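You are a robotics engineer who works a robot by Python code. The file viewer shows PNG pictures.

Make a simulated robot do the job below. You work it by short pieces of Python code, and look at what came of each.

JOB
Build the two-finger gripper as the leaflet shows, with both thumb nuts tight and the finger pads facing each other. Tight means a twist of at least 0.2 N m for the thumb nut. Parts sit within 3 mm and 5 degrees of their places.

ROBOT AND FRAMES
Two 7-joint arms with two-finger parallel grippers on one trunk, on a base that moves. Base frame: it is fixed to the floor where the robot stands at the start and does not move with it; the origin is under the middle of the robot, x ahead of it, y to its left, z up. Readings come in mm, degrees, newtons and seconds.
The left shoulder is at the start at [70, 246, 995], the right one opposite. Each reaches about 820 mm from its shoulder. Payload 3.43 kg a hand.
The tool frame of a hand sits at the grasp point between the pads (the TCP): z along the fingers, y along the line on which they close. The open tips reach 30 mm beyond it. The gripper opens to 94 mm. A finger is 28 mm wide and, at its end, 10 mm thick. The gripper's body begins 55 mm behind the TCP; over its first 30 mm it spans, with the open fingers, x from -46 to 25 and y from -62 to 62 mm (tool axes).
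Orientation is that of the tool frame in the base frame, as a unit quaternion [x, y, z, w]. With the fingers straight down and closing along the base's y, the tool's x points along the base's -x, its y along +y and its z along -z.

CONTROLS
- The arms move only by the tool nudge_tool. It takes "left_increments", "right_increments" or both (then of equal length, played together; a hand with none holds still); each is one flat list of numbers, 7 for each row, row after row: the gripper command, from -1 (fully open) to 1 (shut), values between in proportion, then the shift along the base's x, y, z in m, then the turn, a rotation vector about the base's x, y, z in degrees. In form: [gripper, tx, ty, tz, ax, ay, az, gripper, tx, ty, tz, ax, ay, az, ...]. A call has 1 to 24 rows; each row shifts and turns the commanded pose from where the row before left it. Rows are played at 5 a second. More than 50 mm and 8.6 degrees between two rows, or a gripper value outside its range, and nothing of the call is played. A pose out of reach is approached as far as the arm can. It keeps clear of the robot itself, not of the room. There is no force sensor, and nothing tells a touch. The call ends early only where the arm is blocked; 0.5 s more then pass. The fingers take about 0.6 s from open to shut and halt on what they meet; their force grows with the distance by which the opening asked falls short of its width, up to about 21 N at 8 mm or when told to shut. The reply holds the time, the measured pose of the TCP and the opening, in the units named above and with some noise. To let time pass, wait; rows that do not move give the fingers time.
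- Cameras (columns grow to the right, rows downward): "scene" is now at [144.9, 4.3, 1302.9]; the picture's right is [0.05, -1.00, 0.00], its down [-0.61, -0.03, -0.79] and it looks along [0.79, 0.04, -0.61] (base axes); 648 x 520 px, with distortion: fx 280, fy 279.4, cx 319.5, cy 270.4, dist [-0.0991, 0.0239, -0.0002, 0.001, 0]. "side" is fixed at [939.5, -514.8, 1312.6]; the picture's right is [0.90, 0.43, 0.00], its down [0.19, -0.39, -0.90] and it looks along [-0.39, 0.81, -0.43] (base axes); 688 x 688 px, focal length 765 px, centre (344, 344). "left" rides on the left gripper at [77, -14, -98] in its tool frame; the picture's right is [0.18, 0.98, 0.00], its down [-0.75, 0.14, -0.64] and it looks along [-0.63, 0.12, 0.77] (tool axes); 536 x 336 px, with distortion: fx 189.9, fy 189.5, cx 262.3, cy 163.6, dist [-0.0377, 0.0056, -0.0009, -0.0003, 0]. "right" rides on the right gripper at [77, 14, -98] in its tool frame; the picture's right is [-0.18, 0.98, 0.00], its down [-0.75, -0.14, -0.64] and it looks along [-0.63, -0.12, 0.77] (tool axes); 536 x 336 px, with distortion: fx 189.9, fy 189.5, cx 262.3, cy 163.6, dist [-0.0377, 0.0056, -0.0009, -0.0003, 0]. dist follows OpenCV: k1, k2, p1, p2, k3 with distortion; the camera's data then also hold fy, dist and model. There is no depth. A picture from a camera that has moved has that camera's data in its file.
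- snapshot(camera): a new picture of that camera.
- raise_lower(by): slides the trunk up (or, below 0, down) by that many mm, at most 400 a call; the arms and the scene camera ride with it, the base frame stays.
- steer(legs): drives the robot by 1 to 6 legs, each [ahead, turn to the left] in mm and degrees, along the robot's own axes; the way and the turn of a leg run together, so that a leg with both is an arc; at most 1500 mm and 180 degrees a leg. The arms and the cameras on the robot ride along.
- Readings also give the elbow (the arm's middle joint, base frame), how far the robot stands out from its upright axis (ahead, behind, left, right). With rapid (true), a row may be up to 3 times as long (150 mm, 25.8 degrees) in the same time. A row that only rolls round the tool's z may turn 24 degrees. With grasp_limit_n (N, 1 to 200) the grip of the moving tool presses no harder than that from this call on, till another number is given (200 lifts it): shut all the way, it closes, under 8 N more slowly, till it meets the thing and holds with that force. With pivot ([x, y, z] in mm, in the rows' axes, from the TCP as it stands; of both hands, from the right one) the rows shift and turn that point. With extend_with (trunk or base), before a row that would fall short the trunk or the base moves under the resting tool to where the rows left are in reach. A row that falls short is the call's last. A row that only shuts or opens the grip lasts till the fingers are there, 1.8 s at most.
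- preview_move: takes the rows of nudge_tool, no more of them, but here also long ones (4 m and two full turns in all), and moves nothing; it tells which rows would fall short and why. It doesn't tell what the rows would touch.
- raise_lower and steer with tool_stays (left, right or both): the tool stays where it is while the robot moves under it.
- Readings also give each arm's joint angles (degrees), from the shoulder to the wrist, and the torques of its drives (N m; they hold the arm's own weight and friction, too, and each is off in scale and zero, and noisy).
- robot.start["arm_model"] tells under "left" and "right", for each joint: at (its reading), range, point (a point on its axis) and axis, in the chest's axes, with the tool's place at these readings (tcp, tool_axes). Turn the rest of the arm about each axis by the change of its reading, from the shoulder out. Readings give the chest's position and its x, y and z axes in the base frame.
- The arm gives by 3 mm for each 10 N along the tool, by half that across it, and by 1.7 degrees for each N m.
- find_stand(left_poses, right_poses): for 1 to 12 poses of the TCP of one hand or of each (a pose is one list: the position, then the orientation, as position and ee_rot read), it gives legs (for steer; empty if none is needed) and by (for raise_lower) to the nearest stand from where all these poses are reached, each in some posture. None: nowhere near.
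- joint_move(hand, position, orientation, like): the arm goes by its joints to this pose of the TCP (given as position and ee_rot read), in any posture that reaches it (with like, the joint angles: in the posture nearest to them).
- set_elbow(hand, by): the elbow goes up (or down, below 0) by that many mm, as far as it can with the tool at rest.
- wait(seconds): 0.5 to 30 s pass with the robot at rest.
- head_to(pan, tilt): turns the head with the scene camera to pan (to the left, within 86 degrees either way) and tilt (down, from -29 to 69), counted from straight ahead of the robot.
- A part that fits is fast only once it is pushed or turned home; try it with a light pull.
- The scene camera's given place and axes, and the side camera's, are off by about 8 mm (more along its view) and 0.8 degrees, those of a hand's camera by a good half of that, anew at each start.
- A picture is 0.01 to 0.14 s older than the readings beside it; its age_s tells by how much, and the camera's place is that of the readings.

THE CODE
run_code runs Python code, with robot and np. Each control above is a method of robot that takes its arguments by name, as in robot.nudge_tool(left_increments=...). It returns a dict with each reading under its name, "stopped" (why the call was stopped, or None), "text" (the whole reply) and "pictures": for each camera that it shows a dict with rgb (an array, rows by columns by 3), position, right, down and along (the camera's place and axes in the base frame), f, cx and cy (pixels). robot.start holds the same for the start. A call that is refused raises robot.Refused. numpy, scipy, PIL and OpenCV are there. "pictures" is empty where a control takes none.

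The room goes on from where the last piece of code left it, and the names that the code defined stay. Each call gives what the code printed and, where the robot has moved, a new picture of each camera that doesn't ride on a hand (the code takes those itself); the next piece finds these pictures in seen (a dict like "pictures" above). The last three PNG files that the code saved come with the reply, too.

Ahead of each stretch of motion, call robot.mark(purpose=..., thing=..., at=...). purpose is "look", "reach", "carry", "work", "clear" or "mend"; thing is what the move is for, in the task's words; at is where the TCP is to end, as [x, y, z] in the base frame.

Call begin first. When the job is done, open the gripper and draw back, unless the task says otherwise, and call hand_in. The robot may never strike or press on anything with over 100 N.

Request:
begin()

```text
The code runs in /workdir/runs/start0.
clock: 0.0
left_position: [496.5, 230.3, 1032.2]
left_ee_rot: [0.0, 1.0, -0.001, -0.001]
left_finger_gap: 94.1
left_joint angles: [165.4, 10.9, 12.4, 90.0, 14.1, -93.2, 40.4]
left_joint torques: [12.37, -1.4, 1.55, -7.2, 0.02, -0.04, -0.01]
left_elbow: [169.9, 293.2, 1265.5]
right_position: [459.4, -164.7, 964.2]
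right_ee_rot: [-0.001, 1.0, 0.0, 0.001]
right_finger_gap: 94.1
right_joint angles: [139.6, 40.3, 57.6, 104.8, 93.4, 103.0, -160.0]
right_joint torques: [11.88, -2.36, 8.47, -2.61, 0.06, 0.14, 0.06]
right_elbow: [235.4, -413.4, 1166.7]
trunk travel left (down, up): [-575.0, 265.0]
robot x, y, heading: [2.0, -2.2, 0.0]
stands out: [557.0, 272.0, 357.0, 492.0]
chest position: [-0.1, 0.3, 994.0]
chest axes: [[1.0, 0.0, -0.0001], [0.0, 1.0, 0.0], [0.0001, 0.0, 1.0]]
head pan, tilt: [2.6, 37.7]
at 0 s; pictures: scene, side
```

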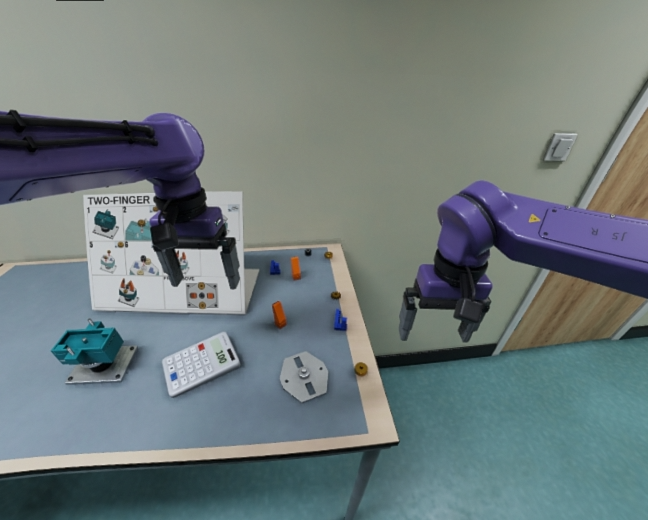

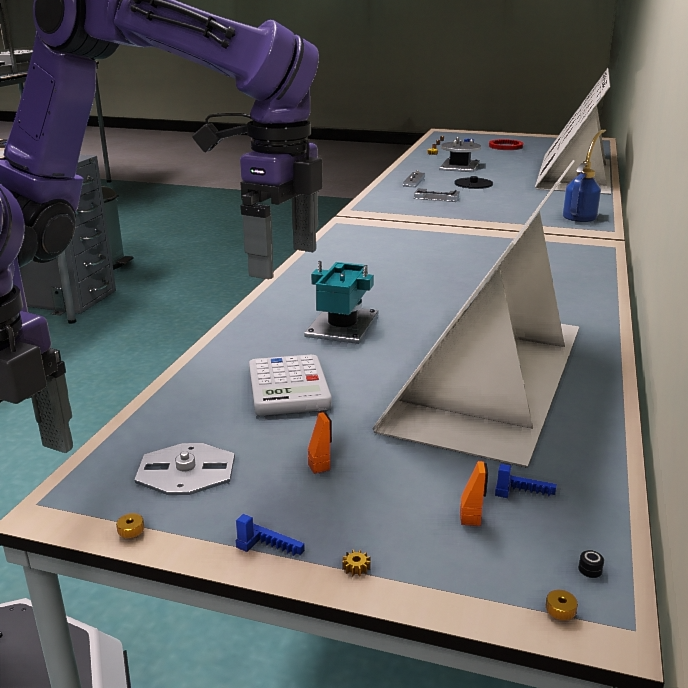

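```python
import cv2, json
from PIL import Image
print(robot.start.keys())
print(robot.start['arm_model'])
def save(a,name,scale=1,crop=None):
    if crop is not None:
        x0,y0,x1,y1=crop; a=a[y0:y1,x0:x1]
    im=Image.fromarray(np.asarray(a).astype(np.uint8))
    if scale!=1: im=im.resize((int(im.width*scale),int(im.height*scale)),Image.LANCZOS)
    im.save(name)
P={}
for c in ['scene','side','left','right']:
    r=robot.snapshot(camera=c)
    P[c]=r['pictures'][c]
    print(c,{k:v for k,v in P[c].items() if k!='rgb'})
save(P['left']['rgb'],'l.png',2)
save(P['right']['rgb'],'r.png',2)
save(P['scene']['rgb'],'s.png',4,(60,170,380,420))
```

```text
dict_keys(['stopped', 'text', 'clock', 'left_position', 'left_ee_rot', 'left_finger_gap', 'left_joint angles', 'left_joint torques', 'left_elbow', 'right_position', 'right_ee_rot', 'right_finger_gap', 'right_joint angles', 'right_joint torques', 'right_elbow', 'trunk travel left (down, up)', 'robot x, y, heading', 'stands out', 'chest position', 'chest axes', 'head pan, tilt', 'pictures', 'arm_model'])
{'left': {'at': [165.35, 10.93, 12.44, 90.04, 14.05, -93.19, 40.38], 'range': [[-66.0, 170.0], [-23.0, 147.0], [-147.0, 147.0], [2.0, 144.0], [-164.0, 164.0], [-164.0, 164.0], [-172.0, 172.0]], 'point': [[69.9, 177.1, 0.1], [69.9, 246.3, 0.1], [91.4, 262.8, 82.6], [170.1, 294.9, 269.0], [279.6, 277.9, 274.9], [496.8, 229.7, 227.6], [496.9, 229.7, 172.6]], 'axis': [[0.0, -1.0, 0.0], [-0.9675, 0.0, 0.2528], [-0.2482, -0.1896, -0.95], [0.1617, 0.9588, -0.2336], [-0.955, 0.2117, 0.2079], [-0.5611, -0.6597, 0.5], [-0.0005, 0.0001, 1.0]], 'slides': [False, False, False, False, False, False, False], 'tcp': [496.9, 229.7, 37.6], 'tool_axes': [[-1.0, -0.0002, -0.0005], [-0.0002, 1.0, -0.0001], [0.0005, -0.0001, -1.0]]}, 'right': {'at':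 [139.62, 40.33, 57.56, 104.78, 93.39, 102.96, -160.0], 'range': [[-66.0, 170.0], [-23.0, 147.0], [-147.0, 147.0], [2.0, 144.0], [-164.0, 164.0], [-164.0, 164.0], [-172.0, 172.0]], 'point': [[69.9, -177.1, 0.1], [69.9, -246.3, 0.1], [112.8, -302.5, 50.5], [235.5, -414.6, 170.3], [320.8, -344.0, 178.7], [459.8, -164.9, 160.1], [459.8, -164.9, 105.1]], 'axis': [[0.0, -1.0, 0.0], [0.7618, 0.0, -0.6478], [0.4938, -0.6471, 0.5808], [-0.4181, 0.4089, 0.8111], [0.6112, 0.7872, -0.0818], [-0.2966, 0.8137, -0.4999], [-0.0001, 0.0003, -1.0]], 'slides': [False, False, False, False, False, False, False], 'tcp': [459.8, -164.9, -29.9], 'tool_axes': [[-1.0, -0.0004, 0.0001], [-0.0004, 1.0, 0.0003], [-0.0001, 0.0003, -1.0]]}}
scene {'position': array([ 144.9,    4.3, 1302.9]), 'right': array([ 0.0458, -0.999 ,  0.    ]), 'down': array([-0.6105, -0.028 , -0.7915]), 'along': array([ 0.7907,  0.0362, -0.6111]), 'f': 280.0, 'cx': 319.5, 'cy': 270.4, 'fy': 279.4, 'dist': array([-0.0991,  0.0239, -0.0002,  0.001 ,  0.    ]), 'model': 'radial', 'age_s': 0.031}
side {'position': array([ 939.5, -514.8, 1312.6]), 'right': array([0.9012, 0.4334, 0.    ]), 'down': array([ 0.1866, -0.388 , -0.9026]), 'along': array([-0.3911,  0.8134, -0.4306]), 'f': 764.7, 'cx': 344.0, 'cy': 344.0, 'age_s': 0.018}
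left {'position': array([ 421.8,  215.1, 1130.3]), 'right': array([-0.1825,  0.9832, -0.0014]), 'down': array([0.7532, 0.1408, 0.6426]), 'along': array([ 0.632 ,  0.1162, -0.7663]), 'f': 189.9, 'cx': 262.3, 'cy': 163.6, 'fy': 189.5, 'dist': array([-0.0377,  0.0056, -0.0009, -0.0003,  0.    ]), 'model': 'radial', 'age_s': 0.045}
right {'position': array([ 384. , -151.6, 1063.2]), 'right': array([0.1843, 0.9829, 0.0011]), 'down': array([ 0.7535, -0.1421,  0.6419]), 'along': array([ 0.631 , -0.1175, -0.7668]), 'f': 189.9, 'cx': 262.3, 'cy': 163.6, 'fy': 189.5, 'dist': array([-0.0377,  0.0056, -0.0009, -0.0003,  0.    ]), 'model': 'radial', 'age_s': 0.013}
at 0 s; pictures: l.png, r.png, s.png
```

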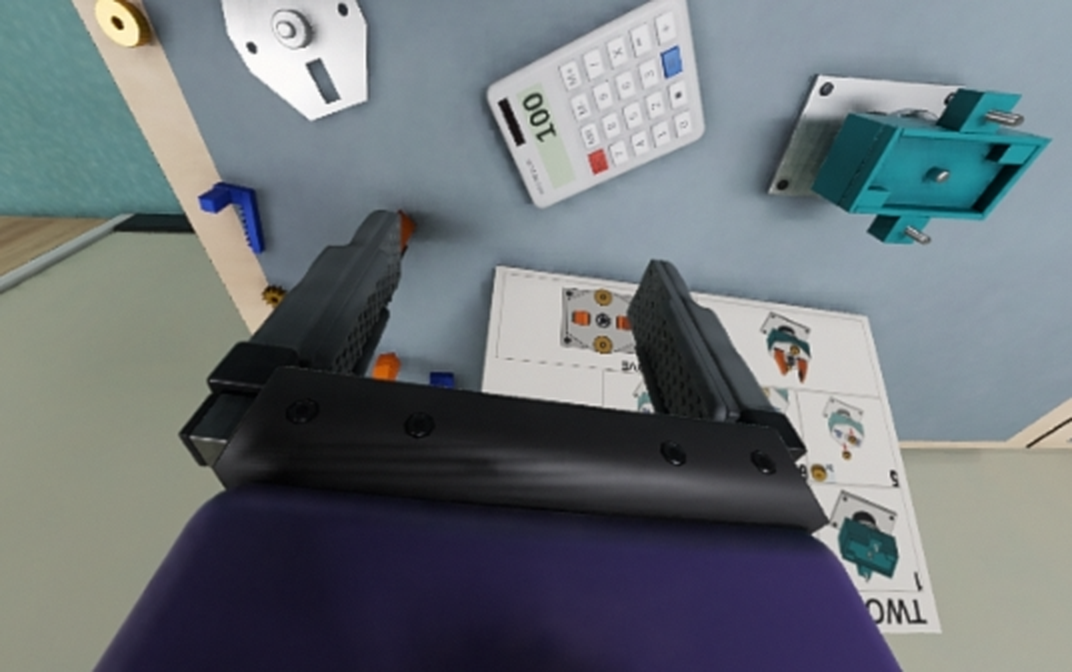

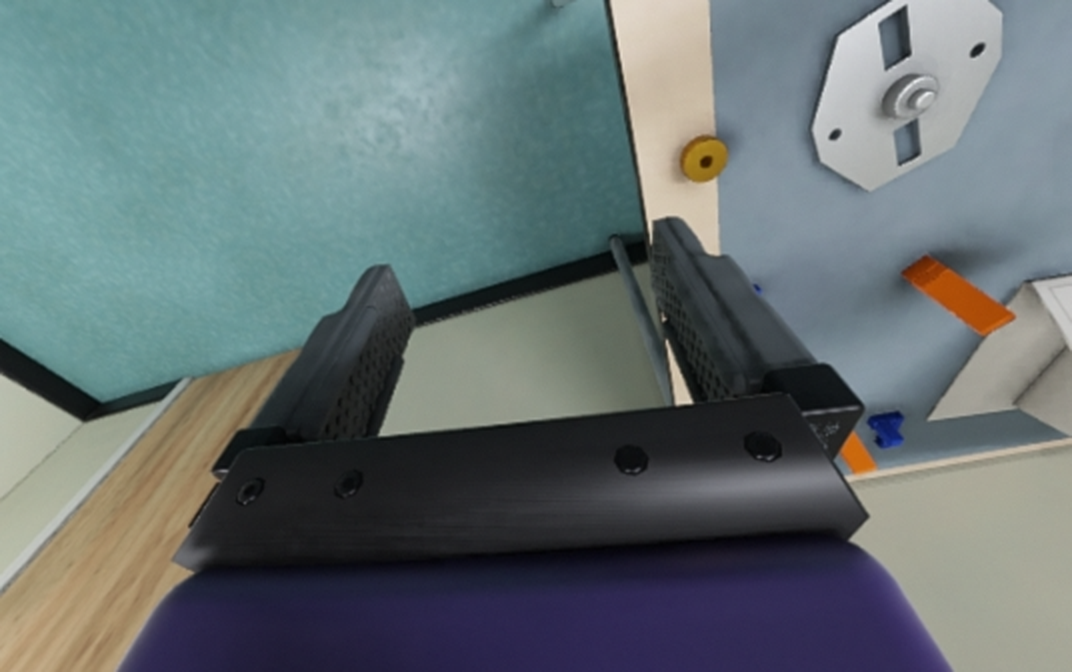

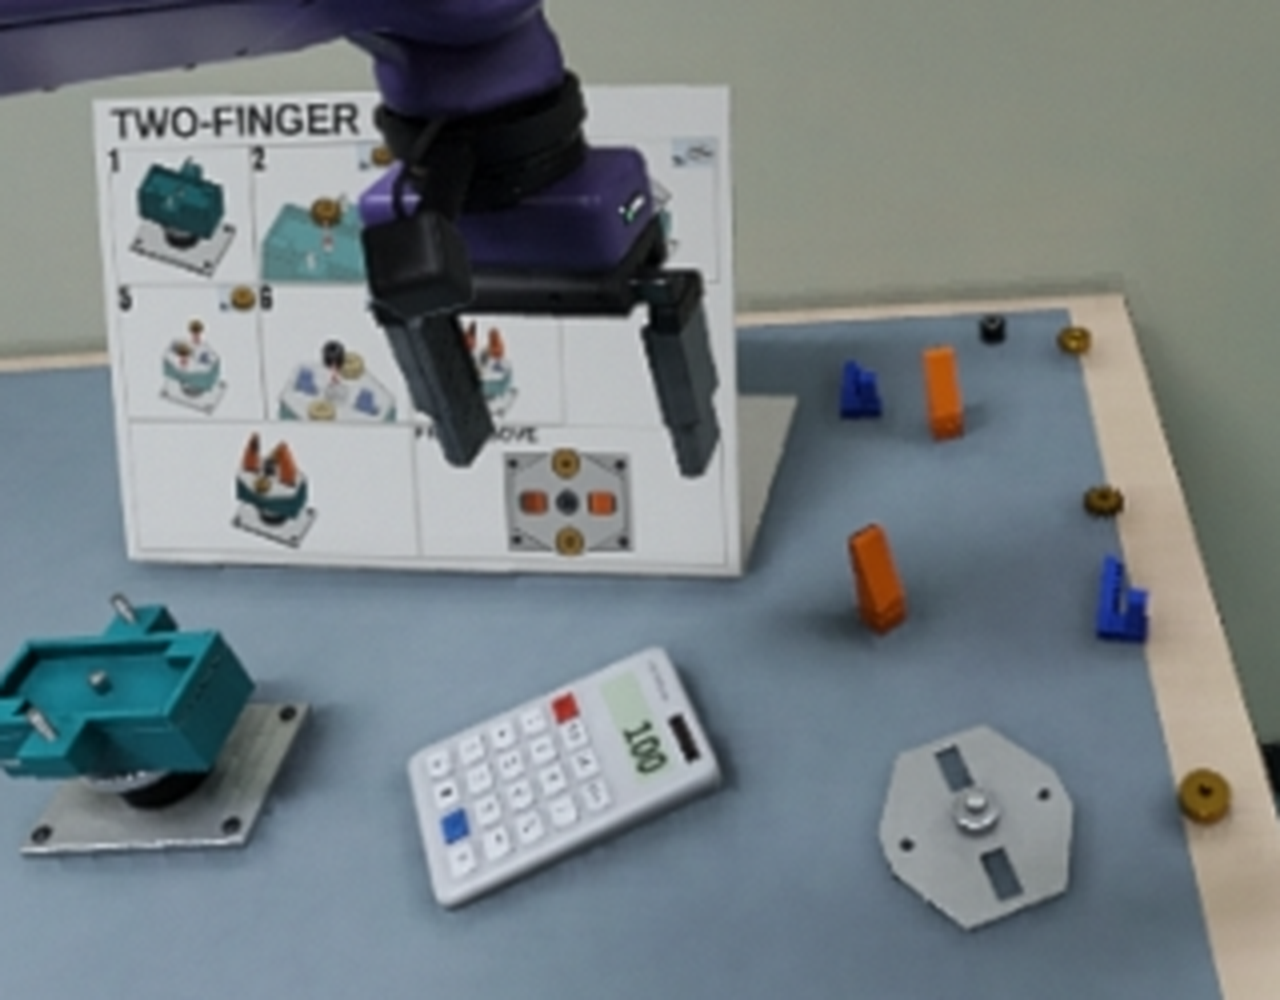

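```python
from scipy.spatial.transform import Rotation as Rot
def Kd(p):
    K=np.array([[p['f'],0,p['cx']],[0,p.get('fy',p['f']),p['cy']],[0,0,1.]])
    d=np.array(p.get('dist',np.zeros(5)),float)
    return K,d
def Rc(p): return np.array([p['right'],p['down'],p['along']],float).T
def ray(p,uv):
    K,d=Kd(p)
    n=cv2.undistortPointsIter(np.array([[uv]],float),K,d,None,None,(3,100,1e-9))[0,0]
    v=Rc(p)@np.array([n[0],n[1],1.]); return np.array(p['position'],float),v/np.linalg.norm(v)
def onz(p,uv,z):
    o,v=ray(p,uv); return o+v*(z-o[2])/v[2]
def proj(p,X):
    K,d=Kd(p); X=np.atleast_2d(np.array(X,float))
    Xc=(X-np.array(p['position']))@Rc(p)
    uv,_=cv2.projectPoints(Xc,np.zeros(3),np.zeros(3),K,d); return uv[:,0,:]
def tri(obs):
    A=np.zeros((3,3));b=np.zeros(3);R=[]
    for p,uv in obs:
        o,v=ray(p,uv);M=np.eye(3)-np.outer(v,v);A+=M;b+=M@o;R.append((o,M))
    X=np.linalg.solve(A,b); return X,[round(float(np.linalg.norm(M@(X-o))),1) for o,M in R]
np.set_printoptions(precision=1,suppress=True)
P0=dict(P)
pts={'nut1':((361,368),(130,522)),'gear':((335.7,295),(356,560)),'nut2':((328.5,254.5),(561,601)),'cap':((308,251),(591,559)),'covertop':((304,370.5),(185,455)),'pin':((84.5,339.5),(343,273)),'tablecorner':((398,441),(0,531))}
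for k,(a,b) in pts.items(): print(k,*tri([(P['scene'],a),(P['side'],b)]))
save(P['side']['rgb'],'a.png',3,(100,390,400,600))
save(P['side']['rgb'],'b.png',4,(420,430,660,650))
save(P['side']['rgb'],'c.png',8,(280,240,400,360))
```

```text
nut1 [470.  -56.4 814.3] [9.3, 9.3]
gear [697.   -4.9 806.2] [12.1, 12.1]
nut2 [884.5  18.2 810. ] [14.2, 14.2]
cap [899.7  83.8 811.3] [13.7, 13.7]
covertop [456.   56.3 821.5] [9.9, 9.9]
pin [449.2 487.3 891.5] [11.7, 11.7]
tablecorner [ 339.2 -110.2  797.5] [11.5, 11.5]
at 0 s; pictures: a.png, b.png, c.png
```

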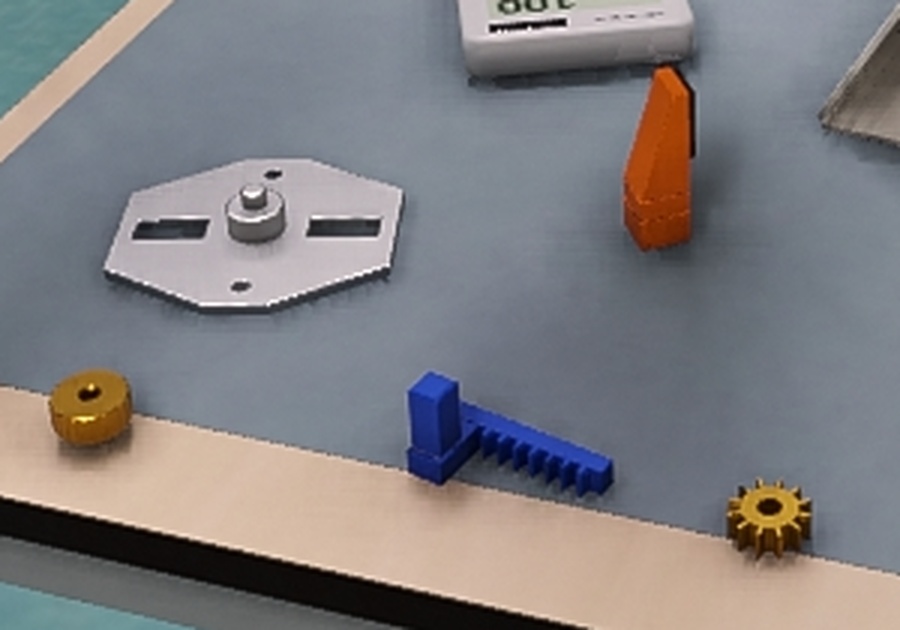

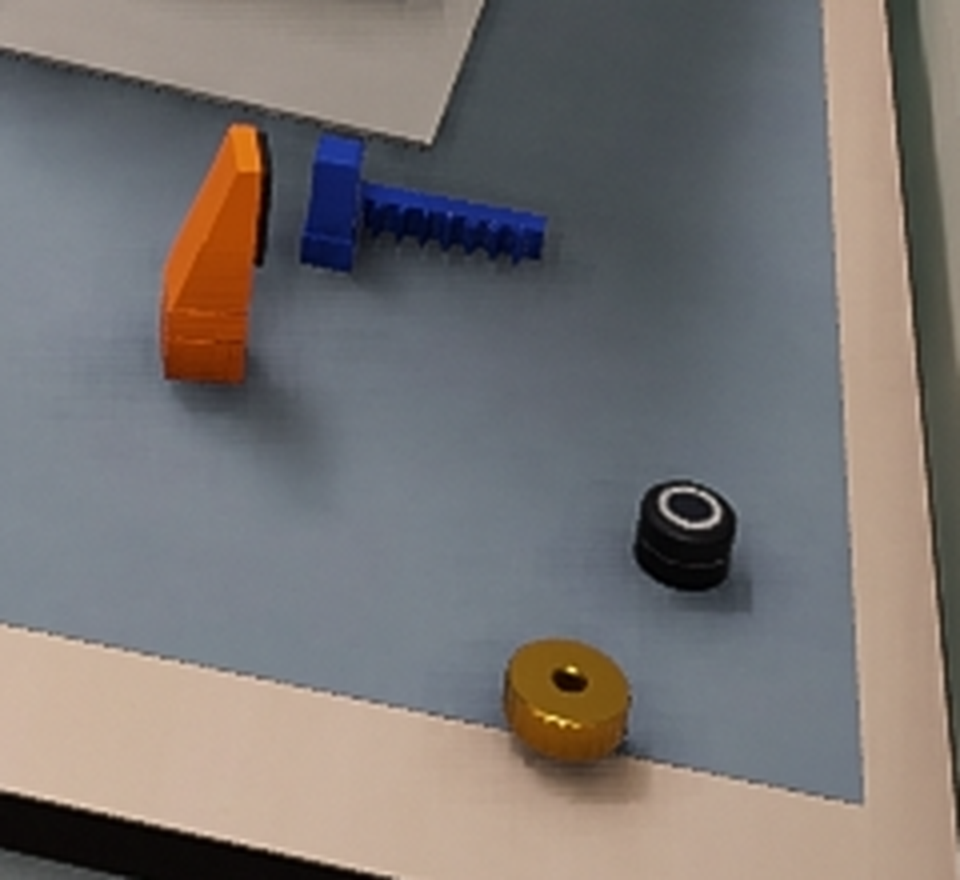

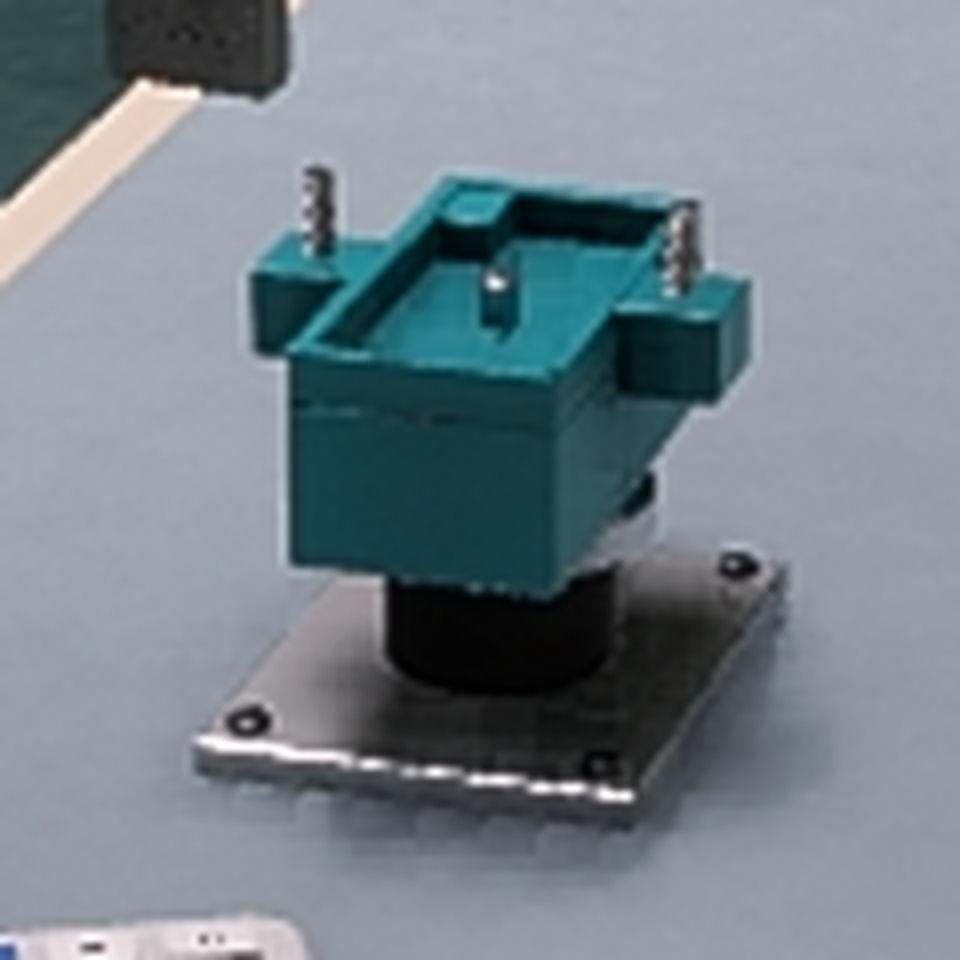

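```python
import time
def snap(c,n=4):
    ps=[];rs=[]
    for i in range(n):
        r=robot.snapshot(camera=c); ps.append(r['pictures'][c]); rs.append(r)
    p=dict(ps[0]); p['rgb']=np.mean([q['rgb'].astype(float) for q in ps],0).round().astype(np.uint8)
    for k in ['position','right','down','along']: p[k]=np.mean([q[k] for q in ps],0)
    U,_,Vt=np.linalg.svd(Rc(p)); R=U@Vt; p['right'],p['down'],p['along']=R.T
    p['cam']=c
    for h in ['left','right']:
        p[h+'_p']=np.mean([r[h+'_position'] for r in rs],0)
        p[h+'_R']=Rot.from_quat([r[h+'_ee_rot'] for r in rs]).mean().as_matrix()
        p[h+'_gap']=np.mean([r[h+'_finger_gap'] for r in rs])
    p['pos_sd']=np.std([q['position'] for q in ps],0); p['r']={k:v for k,v in rs[-1].items() if k not in('pictures','text')}
    return p
t=time.time()
S={}
for c in ['scene','side','left','right']:
    S[c+'0']=snap(c,6); print(c,S[c+'0']['position'],S[c+'0']['pos_sd'],S[c+'0']['left_p'],S[c+'0']['r']['robot x, y, heading'],S[c+'0']['r']['clock'])
print(time.time()-t)
for uv in [(398,441),(200,457),(0,474),(340,243),(20,263)]: print('scene',uv,onz(P0['scene'],uv,797))
for uv in [(0,531),(335,217),(662,682),(626,241)]: print('side',uv,onz(P0['side'],uv,797))
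for z in [200,300,400]: print(z,[onz(P0['side'],uv,z) for uv in [(25,599),(97,628),(124,652)]])
for z in [750,600,400]: print('leg',z,onz(P0['side'],(42,570),z),onz(P0['scene'],(371,452),z))
def grid(p,crop,scale,name,step=10,marks=None,gain=None):
    from PIL import ImageDraw
    x0,y0,x1,y1=crop
    a=p['rgb'] if isinstance(p,dict) else p
    a=a[y0:y1,x0:x1]
    if gain: a=(255*(a/255.)**gain).astype(np.uint8)
    im=Image.fromarray(a).resize(((x1-x0)*scale,(y1-y0)*scale),Image.BICUBIC); d=ImageDraw.Draw(im)
    for x in range(int(np.ceil(x0/step))*step,x1,step):
        X=(x-x0+.5)*scale; d.line([(X,0),(X,8)],fill=(255,255,0)); d.text((X+2,8),str(x),fill=(255,255,0))
    for y in range(int(np.ceil(y0/step))*step,y1,step):
        Y=(y-y0+.5)*scale; d.line([(0,Y),(8,Y)],fill=(255,255,0)); d.text((10,Y-5),str(y),fill=(255,255,0))
    if marks is not None:
        for u,v in marks:
            X=(u-x0+.5)*scale;Y=(v-y0+.5)*scale; d.line([(X-4,Y),(X+4,Y)],fill=(255,0,0)); d.line([(X,Y-4),(X,Y+4)],fill=(255,0,0))
    im.save(name)
grid(S['side0'],(0,300,344,688),3,'a.png',20)
grid(S['left0'],(370,20,536,140),7,'b.png',10)
grid(S['scene0'],(80,185,250,320),7,'c.png',10)
```

```text
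Traceback (most recent call last):
  File "code3", line 20, in <module>
    S[c+'0']=snap(c,6); print(c,S[c+'0']['position'],S[c+'0']['pos_sd'],S[c+'0']['left_p'],S[c+'0']['r']['robot x, y, heading'],S[c+'0']['r']['clock'])
             ~~~~^^^^^
  File "code3", line 12, in snap
    p[h+'_p']=np.mean([r[h+'_position'] for r in rs],0)
                       ~^^^^^^^^^^^^^^^
KeyError: 'left_position'
at 0 s; pictures: none, as the robot has not moved
```

```python
r=robot.snapshot(camera='left'); print(r.keys(), r['text'], r['pictures']['left']['position'])
print([m for m in dir(robot) if not m.startswith('_')])
```

```text
dict_keys(['stopped', 'text', 'taken', 'pictures']) taken [ 421.8  215.1 1130.3]
['Refused', 'start']
at 0 s; pictures: none, as the robot has not moved
```

```python
LAST=robot.start
def snap(c,n=4):
    ps=[robot.snapshot(camera=c)['pictures'][c] for i in range(n)]
    p=dict(ps[0]); p['rgb']=np.mean([q['rgb'].astype(float) for q in ps],0).round().astype(np.uint8)
    for k in ['position','right','down','along']: p[k]=np.mean([q[k] for q in ps],0)
    U,_,Vt=np.linalg.svd(Rc(p)); R=U@Vt; p['right'],p['down'],p['along']=R.T
    p['cam']=c
    for h in ['left','right']:
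        p[h+'_p']=np.array(LAST[h+'_position'],float)
        p[h+'_R']=Rot.from_quat(LAST[h+'_ee_rot']).as_matrix()
        p[h+'_gap']=LAST[h+'_finger_gap']
    p['pos_sd']=np.std([q['position'] for q in ps],0); p['pix_sd']=float(np.std([q['rgb'].astype(float) for q in ps],0).mean())
    return p
t=time.time()
S={}
for c in ['scene','side','left','right']:
    S[c+'0']=snap(c,6); print(c,S[c+'0']['position'],S[c+'0']['pos_sd'],S[c+'0']['pix_sd'])
print(time.time()-t)
print(repr(robot.start['left_position']),repr(robot.start['left_ee_rot']))
for uv in [(398,441),(200,457),(0,474),(340,243),(20,263)]: print('scene',uv,onz(P0['scene'],uv,797))
for uv in [(0,531),(335,217),(662,682),(626,241)]: print('side',uv,onz(P0['side'],uv,797))
for z in [200,300,400]: print(z,[onz(P0['side'],uv,z) for uv in [(25,599),(97,628),(124,652)]])
for z in [750,600,400]: print('leg',z,onz(P0['side'],(42,570),z),onz(P0['scene'],(371,452),z))
def grid(p,crop,scale,name,step=10,marks=None,gain=None,lines=None):
    from PIL import ImageDraw
    x0,y0,x1,y1=crop
    a=p['rgb'] if isinstance(p,dict) else p
    x0=max(x0,0);y0=max(y0,0);x1=min(x1,a.shape[1]);y1=min(y1,a.shape[0])
    a=a[y0:y1,x0:x1]
    if gain: a=(255*(a/255.)**gain).astype(np.uint8)
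    im=Image.fromarray(a).resize(((x1-x0)*scale,(y1-y0)*scale),Image.BICUBIC); d=ImageDraw.Draw(im)
    for x in range(int(np.ceil(x0/step))*step,x1,step):
        X=(x-x0+.5)*scale; d.line([(X,0),(X,8)],fill=(255,255,0)); d.text((X+2,8),str(x),fill=(255,255,0))
    for y in range(int(np.ceil(y0/step))*step,y1,step):
        Y=(y-y0+.5)*scale; d.line([(0,Y),(8,Y)],fill=(255,255,0)); d.text((10,Y-5),str(y),fill=(255,255,0))
    if marks is not None:
        for u,v in marks:
            X=(u-x0+.5)*scale;Y=(v-y0+.5)*scale; d.line([(X-4,Y),(X+4,Y)],fill=(255,0,0)); d.line([(X,Y-4),(X,Y+4)],fill=(255,0,0))
    if lines is not None:
        for L in lines:
            d.line([((u-x0+.5)*scale,(v-y0+.5)*scale) for u,v in L],fill=(255,0,255))
    if name: im.save(name)
    return im
grid(S['side0'],(0,300,344,688),3,'a.png',20)
grid(S['left0'],(370,20,536,140),7,'b.png',10)
grid(S['scene0'],(80,185,250,320),7,'c.png',10)
```

```text
scene [ 144.9    4.3 1302.9] [0. 0. 0.] 0.6631633919557628
side [ 939.5 -514.8 1312.6] [0. 0. 0.] 0.661874604438096
left [ 421.8  215.1 1130.3] [0. 0. 0.] 3.6908874901612787
right [ 384.  -151.6 1063.2] [0. 0. 0.] 5.741211980277412
11.503854274749756
[496.5, 230.3, 1032.2] [0.0, 1.0, -0.001, -0.001]
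scene (398, 441) [ 332.9 -119.8  797. ]
scene (200, 457) [289.9 207.1 797. ]
scene (0, 474) [239.6 523.6 797. ]
scene (340, 243) [954.9 -28.2 797. ]
scene (20, 263) [ 793.6 1052.1  797. ]
side (0, 531) [ 345.1 -100.3  797. ]
side (335, 217) [ 144.7 1088.3  797. ]
side (662, 682) [980.6  -3.8 797. ]
side (626, 241) [ 799.5 1196.2  797. ]
200 [array([-132.4,  250.5,  200. ]), array([ 49.1, 254.2, 200. ]), array([133.6, 231.1, 200. ])]
300 [array([-36.1, 181.7, 300. ]), array([129.1, 185.1, 300. ]), array([206.1, 164.1, 300. ])]
400 [array([ 60.3, 112.9, 400. ]), array([209.1, 116. , 400. ]), array([278.5,  97.1, 400. ])]
leg 750 [381.3 -89.2 750. ] [330.  -79.6 750. ]
leg 600 [232.5  24.3 600. ] [ 380.2 -102.4  600. ]
leg 400 [ 34.1 175.6 400. ] [ 447.2 -132.7  400. ]
at 0 s; pictures: a.png, b.png, c.png
```

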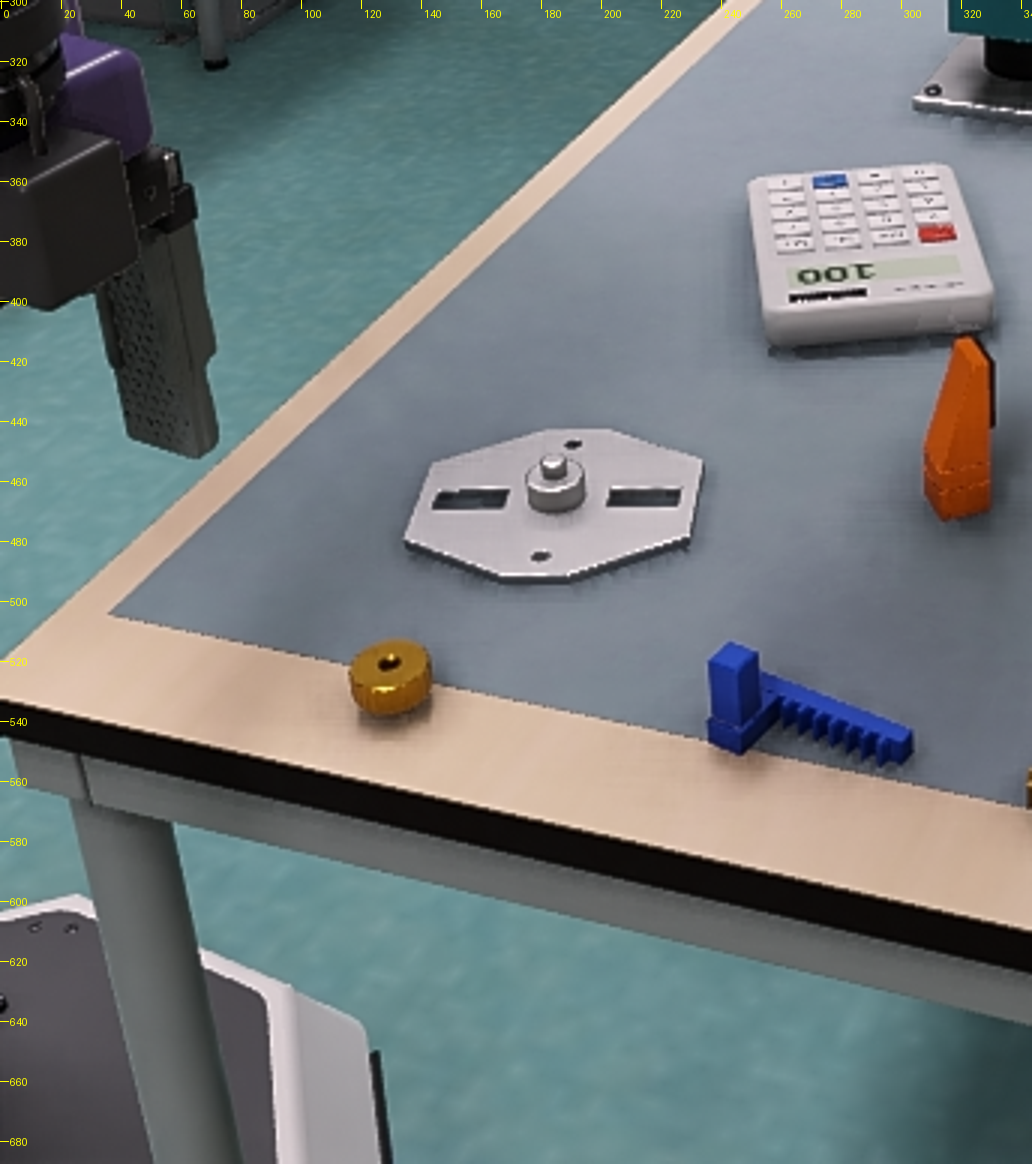

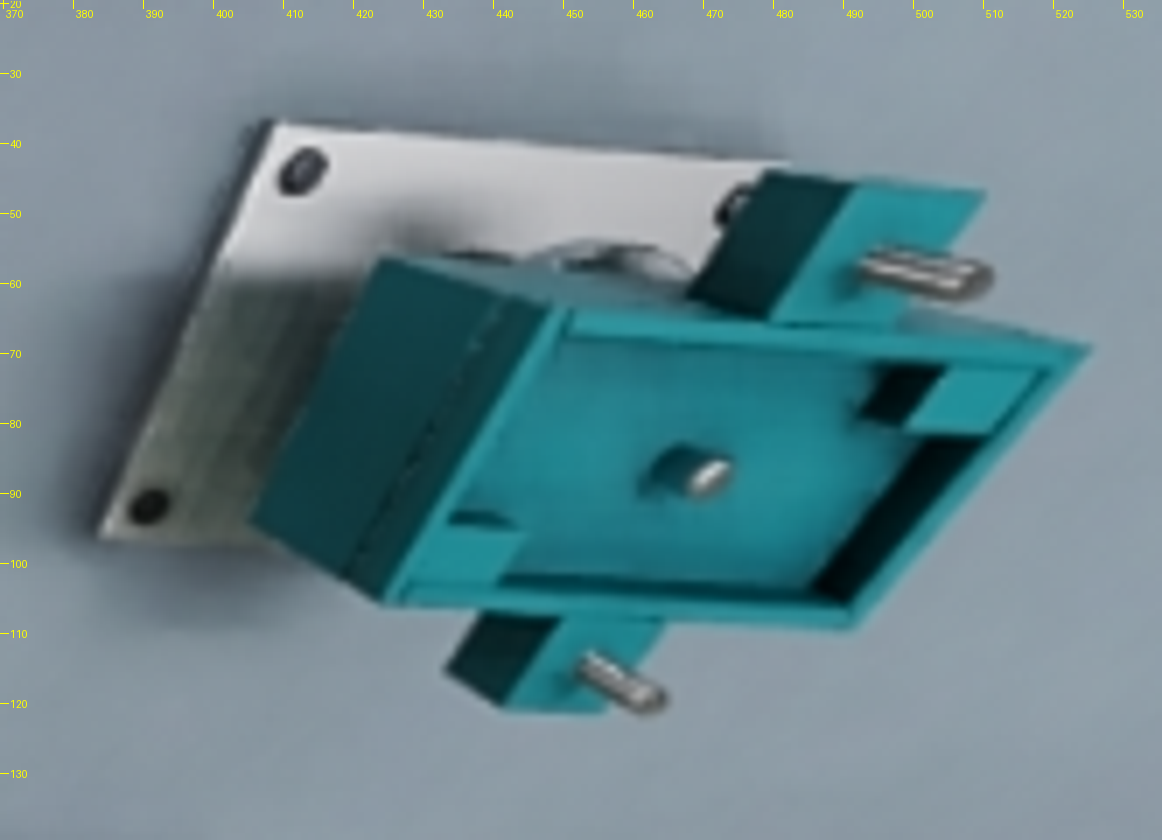

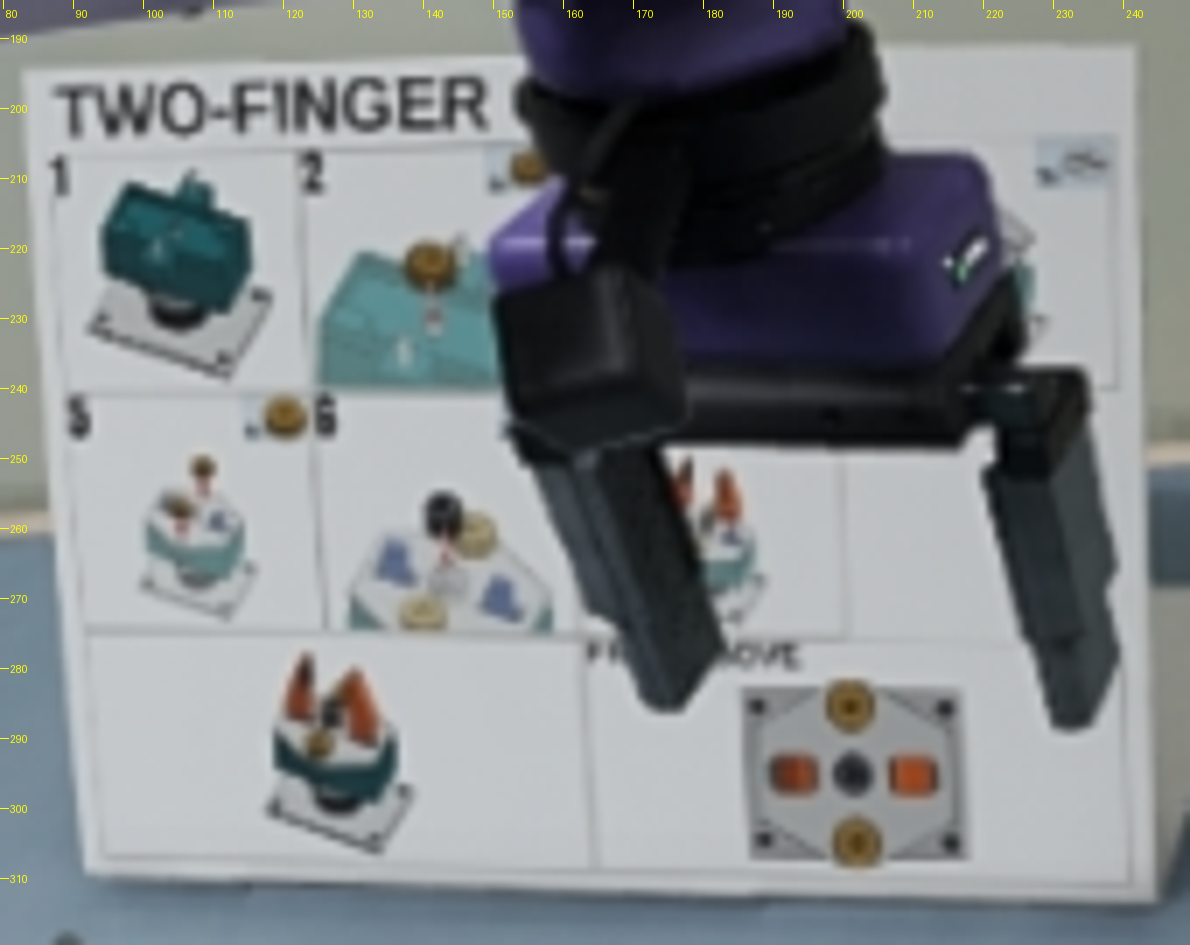

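```python
def Rdown(yaw): return Rot.from_euler('z',yaw,degrees=True)*Rot.from_quat([0,1,0,0])
def qd(yaw): return [float(v) for v in Rdown(yaw).as_quat()]
for k,a,b in [('rack1post',(343.5,318),(244,517)),('rack2post',(276.5,264.5),(504,465)),('fing1',(277.5,302),(322,414)),('fing2',(295,258),(481,462))]:
    print(k,*tri([(P0['scene'],a),(P0['side'],b)]))
poses=[[470,-56,830],[697,-5,830],[885,18,830],[900,84,830],[456,56,830],[450,487,930],[790,170,830]]
for hand in ['left','right']:
  for sub in [poses,poses[:2]+poses[4:]]:
    r=robot.find_stand(**{hand+'_poses':[p+qd(0) for p in sub]}); print(hand,len(sub),r['text'])
r=robot.find_stand(right_poses=[p+qd(0) for p in poses[:5]],left_poses=[poses[5]+qd(0)]); print(r)
```

```text
rack1post [586.3 -22.9 834.9] [9.6, 9.6]
rack2post [792.5 165.9 833.9] [14.0, 14.0]
fing1 [596.2 126.  871.5] [10.8, 10.8]
fing2 [780.4 109.6 868. ] [14.9, 14.9]
left 7 legs: None
by: None
left 5 legs: [[0.0, 45.0], [106.1, 0.0], [0.0, -75.0]]
by: 0.0
right 7 legs: [[0.0, 63.4], [335.4, 0.0], [0.0, -3.4]]
by: 200.0
right 5 legs: [[0.0, 71.6], [474.3, 0.0], [0.0, -56.6]]
by: 100.0
{'stopped': None, 'text': 'legs: [[0.0, 68.2], [403.9, 0.0], [0.0, -8.2]]\nby: 0.0', 'legs': [[0.0, 68.2], [403.9, 0.0], [0.0, -8.2]], 'by': 0.0, 'pictures': {}}
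at 0 s; pictures: scene, side
```

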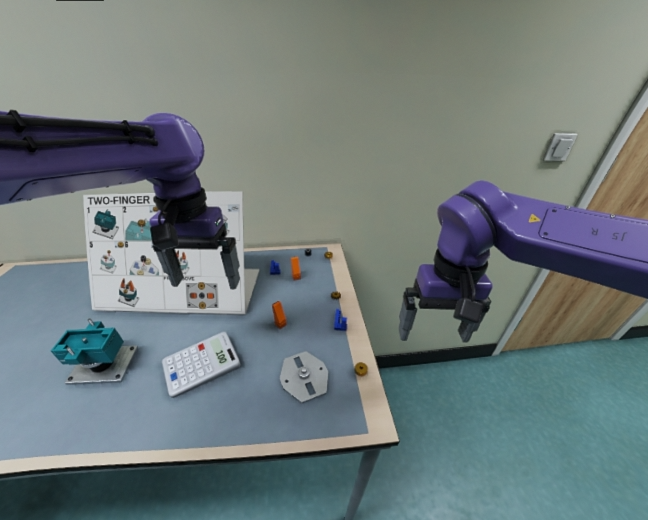

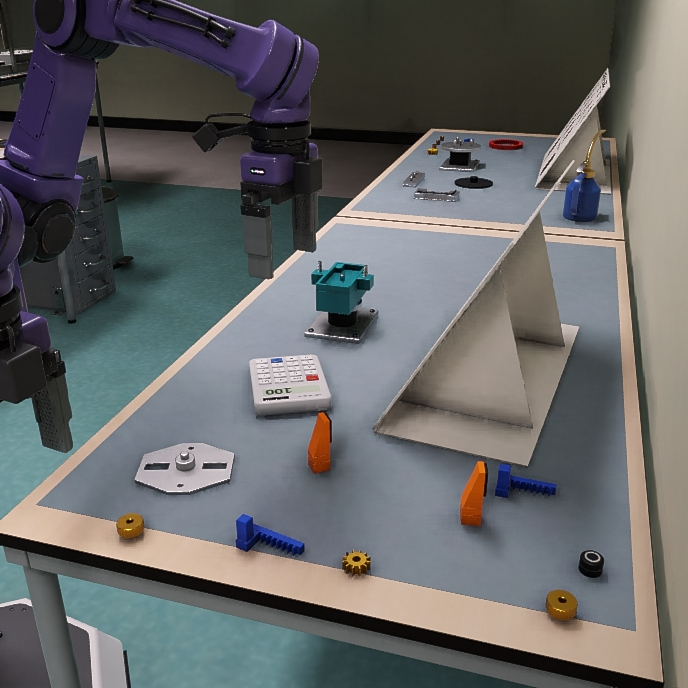

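```python
robot.mark(purpose='look',thing='room between the base and the table',at=[459,-165,964])
LAST=robot.head_to(pan=10,tilt=69); print(LAST['text'])
S['scene1']=snap('scene',2); print({k:v for k,v in S['scene1'].items() if k!='rgb'})
grid(S['scene1'],(0,0,648,520),2,'a.png',50)
```

```text
clock: 1.4
left_position: [496.5, 230.3, 1032.2]
left_ee_rot: [0.0, 1.0, -0.001, -0.001]
left_finger_gap: 94.1
left_joint angles: [165.3, 10.9, 12.4, 90.0, 14.1, -93.2, 40.4]
left_joint torques: [12.44, -1.34, 1.53, -7.18, 0.03, -0.05, -0.01]
left_elbow: [169.9, 293.2, 1265.5]
right_position: [459.4, -164.7, 964.2]
right_ee_rot: [-0.001, 1.0, 0.0, 0.001]
right_finger_gap: 94.1
right_joint angles: [139.6, 40.3, 57.6, 104.8, 93.4, 103.0, -160.0]
right_joint torques: [11.85, -2.88, 8.49, -2.33, 0.02, 0.06, 0.04]
right_elbow: [235.4, -413.4, 1166.7]
trunk travel left (down, up): [-575.0, 265.0]
robot x, y, heading: [2.0, -2.2, 0.0]
stands out: [557.0, 272.0, 357.0, 492.0]
chest position: [-0.1, 0.3, 994.0]
chest axes: [[1.0, 0.0, -0.0001], [0.0, 1.0, 0.0], [0.0001, 0.0, 1.0]]
head pan, tilt: [10.0, 68.8]
{'position': array([ 108.9,   10.3, 1259.9]), 'right': array([ 0.2, -1. ,  0. ]), 'down': array([-0.9, -0.2, -0.4]), 'along': array([ 0.4,  0.1, -0.9]), 'f': 280.0, 'cx': 319.5, 'cy': 270.4, 'fy': 279.4, 'dist': array([-0.1,  0. , -0. ,  0. ,  0. ]), 'model': 'radial', 'age_s': 0.029, 'cam': 'scene', 'left_p': array([ 496.5,  230.3, 1032.2]), 'left_R': array([[-1., -0., -0.],
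       [ 0.,  1., -0.],
       [ 0., -0., -1.]]), 'left_gap': 94.1, 'right_p': array([ 459.4, -164.7,  964.2]), 'right_R': array([[-1., -0.,  0.],
       [-0.,  1.,  0.],
       [-0., -0., -1.]]), 'right_gap': 94.1, 'pos_sd': array([0., 0., 0.]), 'pix_sd': 0.3996141975308642}
at 1 s; pictures: scene, side, a.png
```

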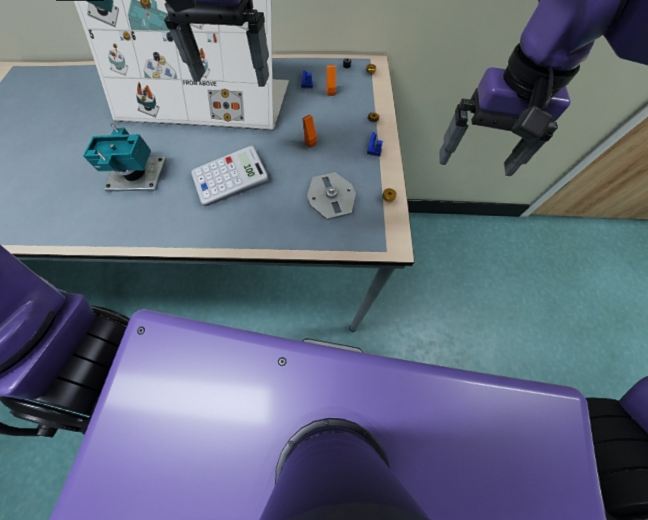

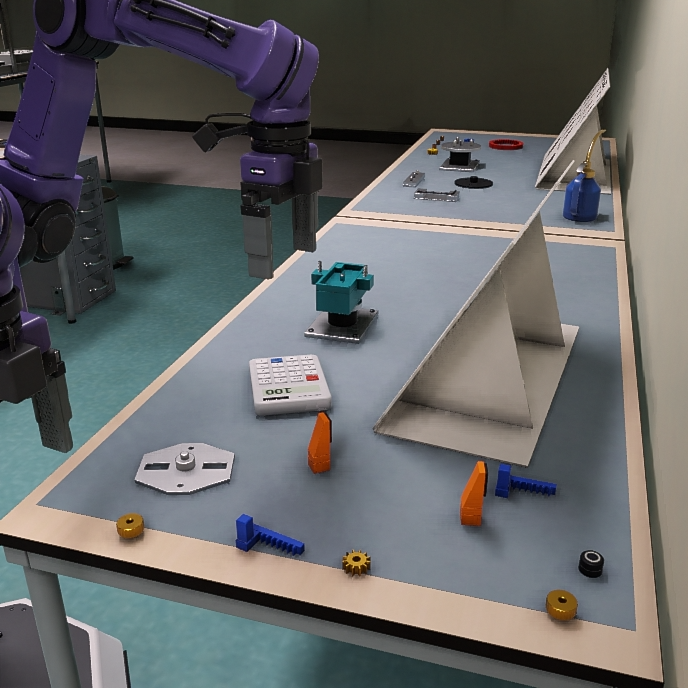

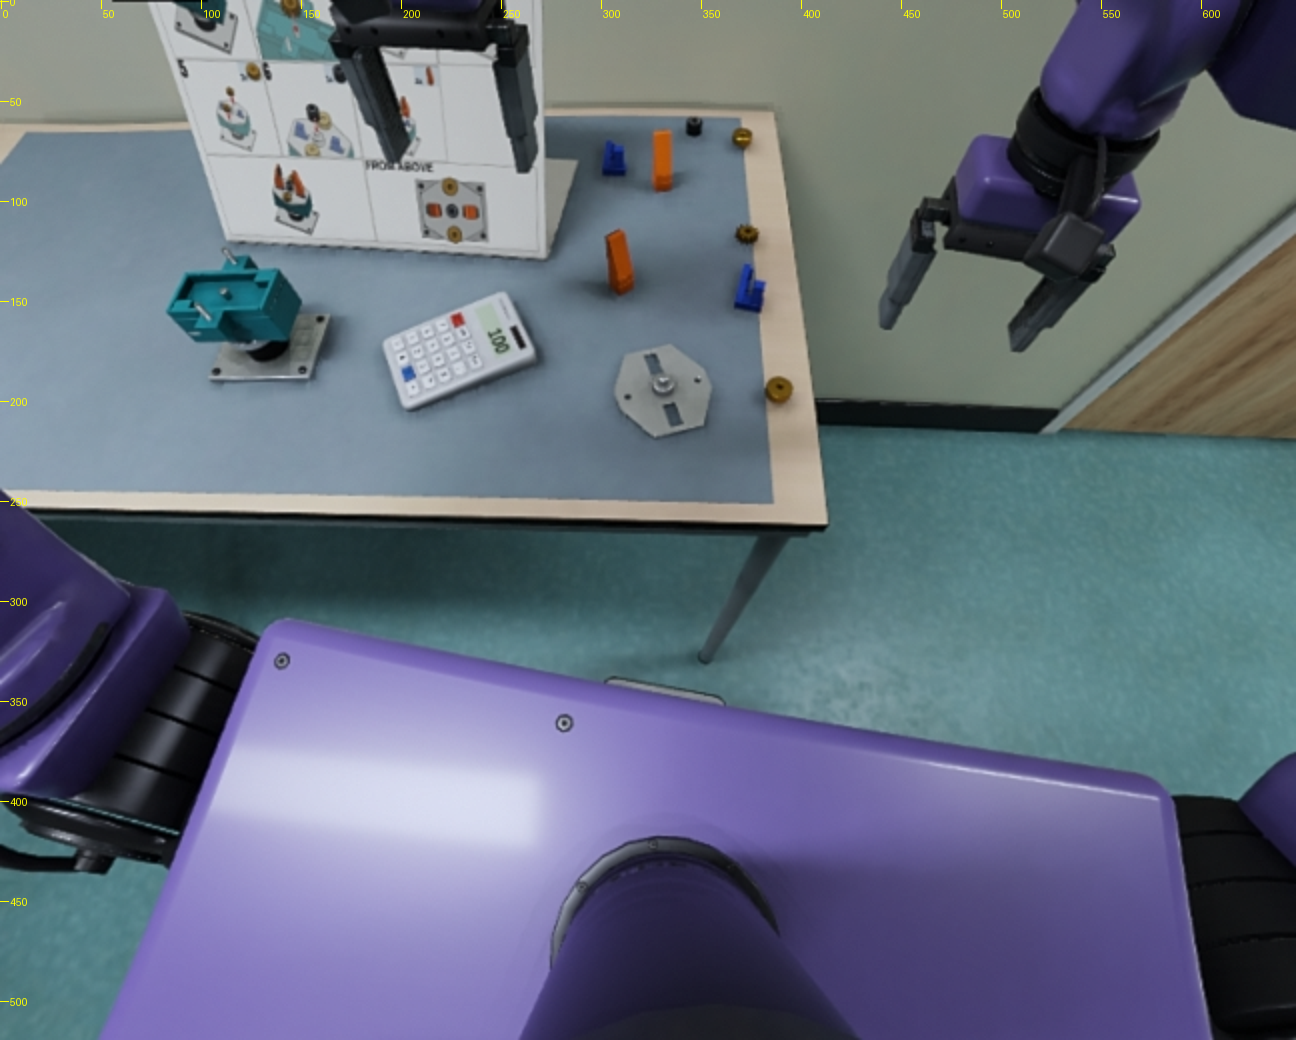

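```python
np.set_printoptions(precision=2,suppress=True)
p=S['scene1']
for z in [1040,1060,1080]: print(z,[onz(p,uv,z) for uv in [(135,310),(583,392),(50,520),(605,520),(333,418)]])
for z in [100,200,250]: print('base',z,[onz(p,uv,z) for uv in [(303,339),(361,349)]])
print('leg',onz(p,(352.5,330),0))
print('table',[onz(p,uv,797) for uv in [(414,262),(0,254),(387,55)]])
AM=robot.start['arm_model']
def fk(hand,q,full=False):
    m=AM[hand]; T=np.eye(4); pts=[]; axs=[]
    for i in range(7):
        a=np.array(m['axis'][i]);a=a/np.linalg.norm(a); pt=np.array(m['point'][i])
        pts.append(T[:3,:3]@pt+T[:3,3]); axs.append(T[:3,:3]@a)
        R=Rot.from_rotvec(a*np.radians(q[i]-m['at'][i])).as_matrix()
        Ti=np.eye(4);Ti[:3,:3]=R;Ti[:3,3]=pt-R@pt; T=T@Ti
    P_=T[:3,:3]@np.array(m['tcp'])+T[:3,3]; R_=T[:3,:3]@np.array(m['tool_axes']).T
    return (P_,R_,np.array(pts),np.array(axs)) if full else (P_,R_)
for h in ['left','right']:
    q=np.array(AM[h]['at'])
    for e in [2,10,20,30,45,60,90,120,144]:
        q[3]=e; _,_,pts,_=fk(h,q,True); print(h,e,np.linalg.norm(pts[5]-pts[1]).round(1),end='; ')
    print()
```

```text
1040 [array([ 131.34,  170.59, 1040.  ]), array([ 128.18, -194.13, 1040.  ]), array([ -18.09,  174.03, 1040.  ]), array([  47.64, -195.87, 1040.  ]), array([  82.82,   -4.03, 1040.  ])]
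1060 [array([ 129.3 ,  156.01, 1060.  ]), array([ 126.43, -175.54, 1060.  ]), array([  -6.54,  159.14, 1060.  ]), array([  53.21, -177.12, 1060.  ]), array([  85.19,   -2.72, 1060.  ])]
1080 [array([ 127.26,  141.43, 1080.  ]), array([ 124.67, -156.94, 1080.  ]), array([   5.01,  144.25, 1080.  ]), array([  58.78, -158.36, 1080.  ]), array([  87.57,   -1.42, 1080.  ])]
base 100 [array([244.25, 102.52, 100.  ]), array([ 244.98, -135.98,  100.  ])]
base 200 [array([232.58,  94.57, 200.  ]), array([ 233.25, -123.37,  200.  ])]
base 250 [array([226.75,  90.59, 250.  ]), array([ 227.38, -117.07,  250.  ])]
leg [ 333.37 -100.35    0.  ]
table [array([ 331.64, -124.54,  797.  ]), array([208.87, 684.7 , 797.  ]), array([948.31, -31.1 , 797.  ])]
left 2 624.9; left 10 626.7; left 20 624.8; left 30 618.1; left 45 599.4; left 60 570.4; left 90 484.2; left 120 365.4; left 144 252.8; 
right 2 625.0; right 10 626.8; right 20 624.9; right 30 618.2; right 45 599.5; right 60 570.5; right 90 484.2; right 120 365.4; right 144 252.8;
at 1 s; pictures: none, as the robot has not moved
```

```python
grid(S['scene1'],(70,40,410,270),4,'a.png',20)
grid(S['left0'],(30,0,380,200),4,'b.png',20)
grid(S['right0'],(290,0,536,250),4,'c.png',20)
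```

```text
at 1 s; pictures: a.png, b.png, c.png
```

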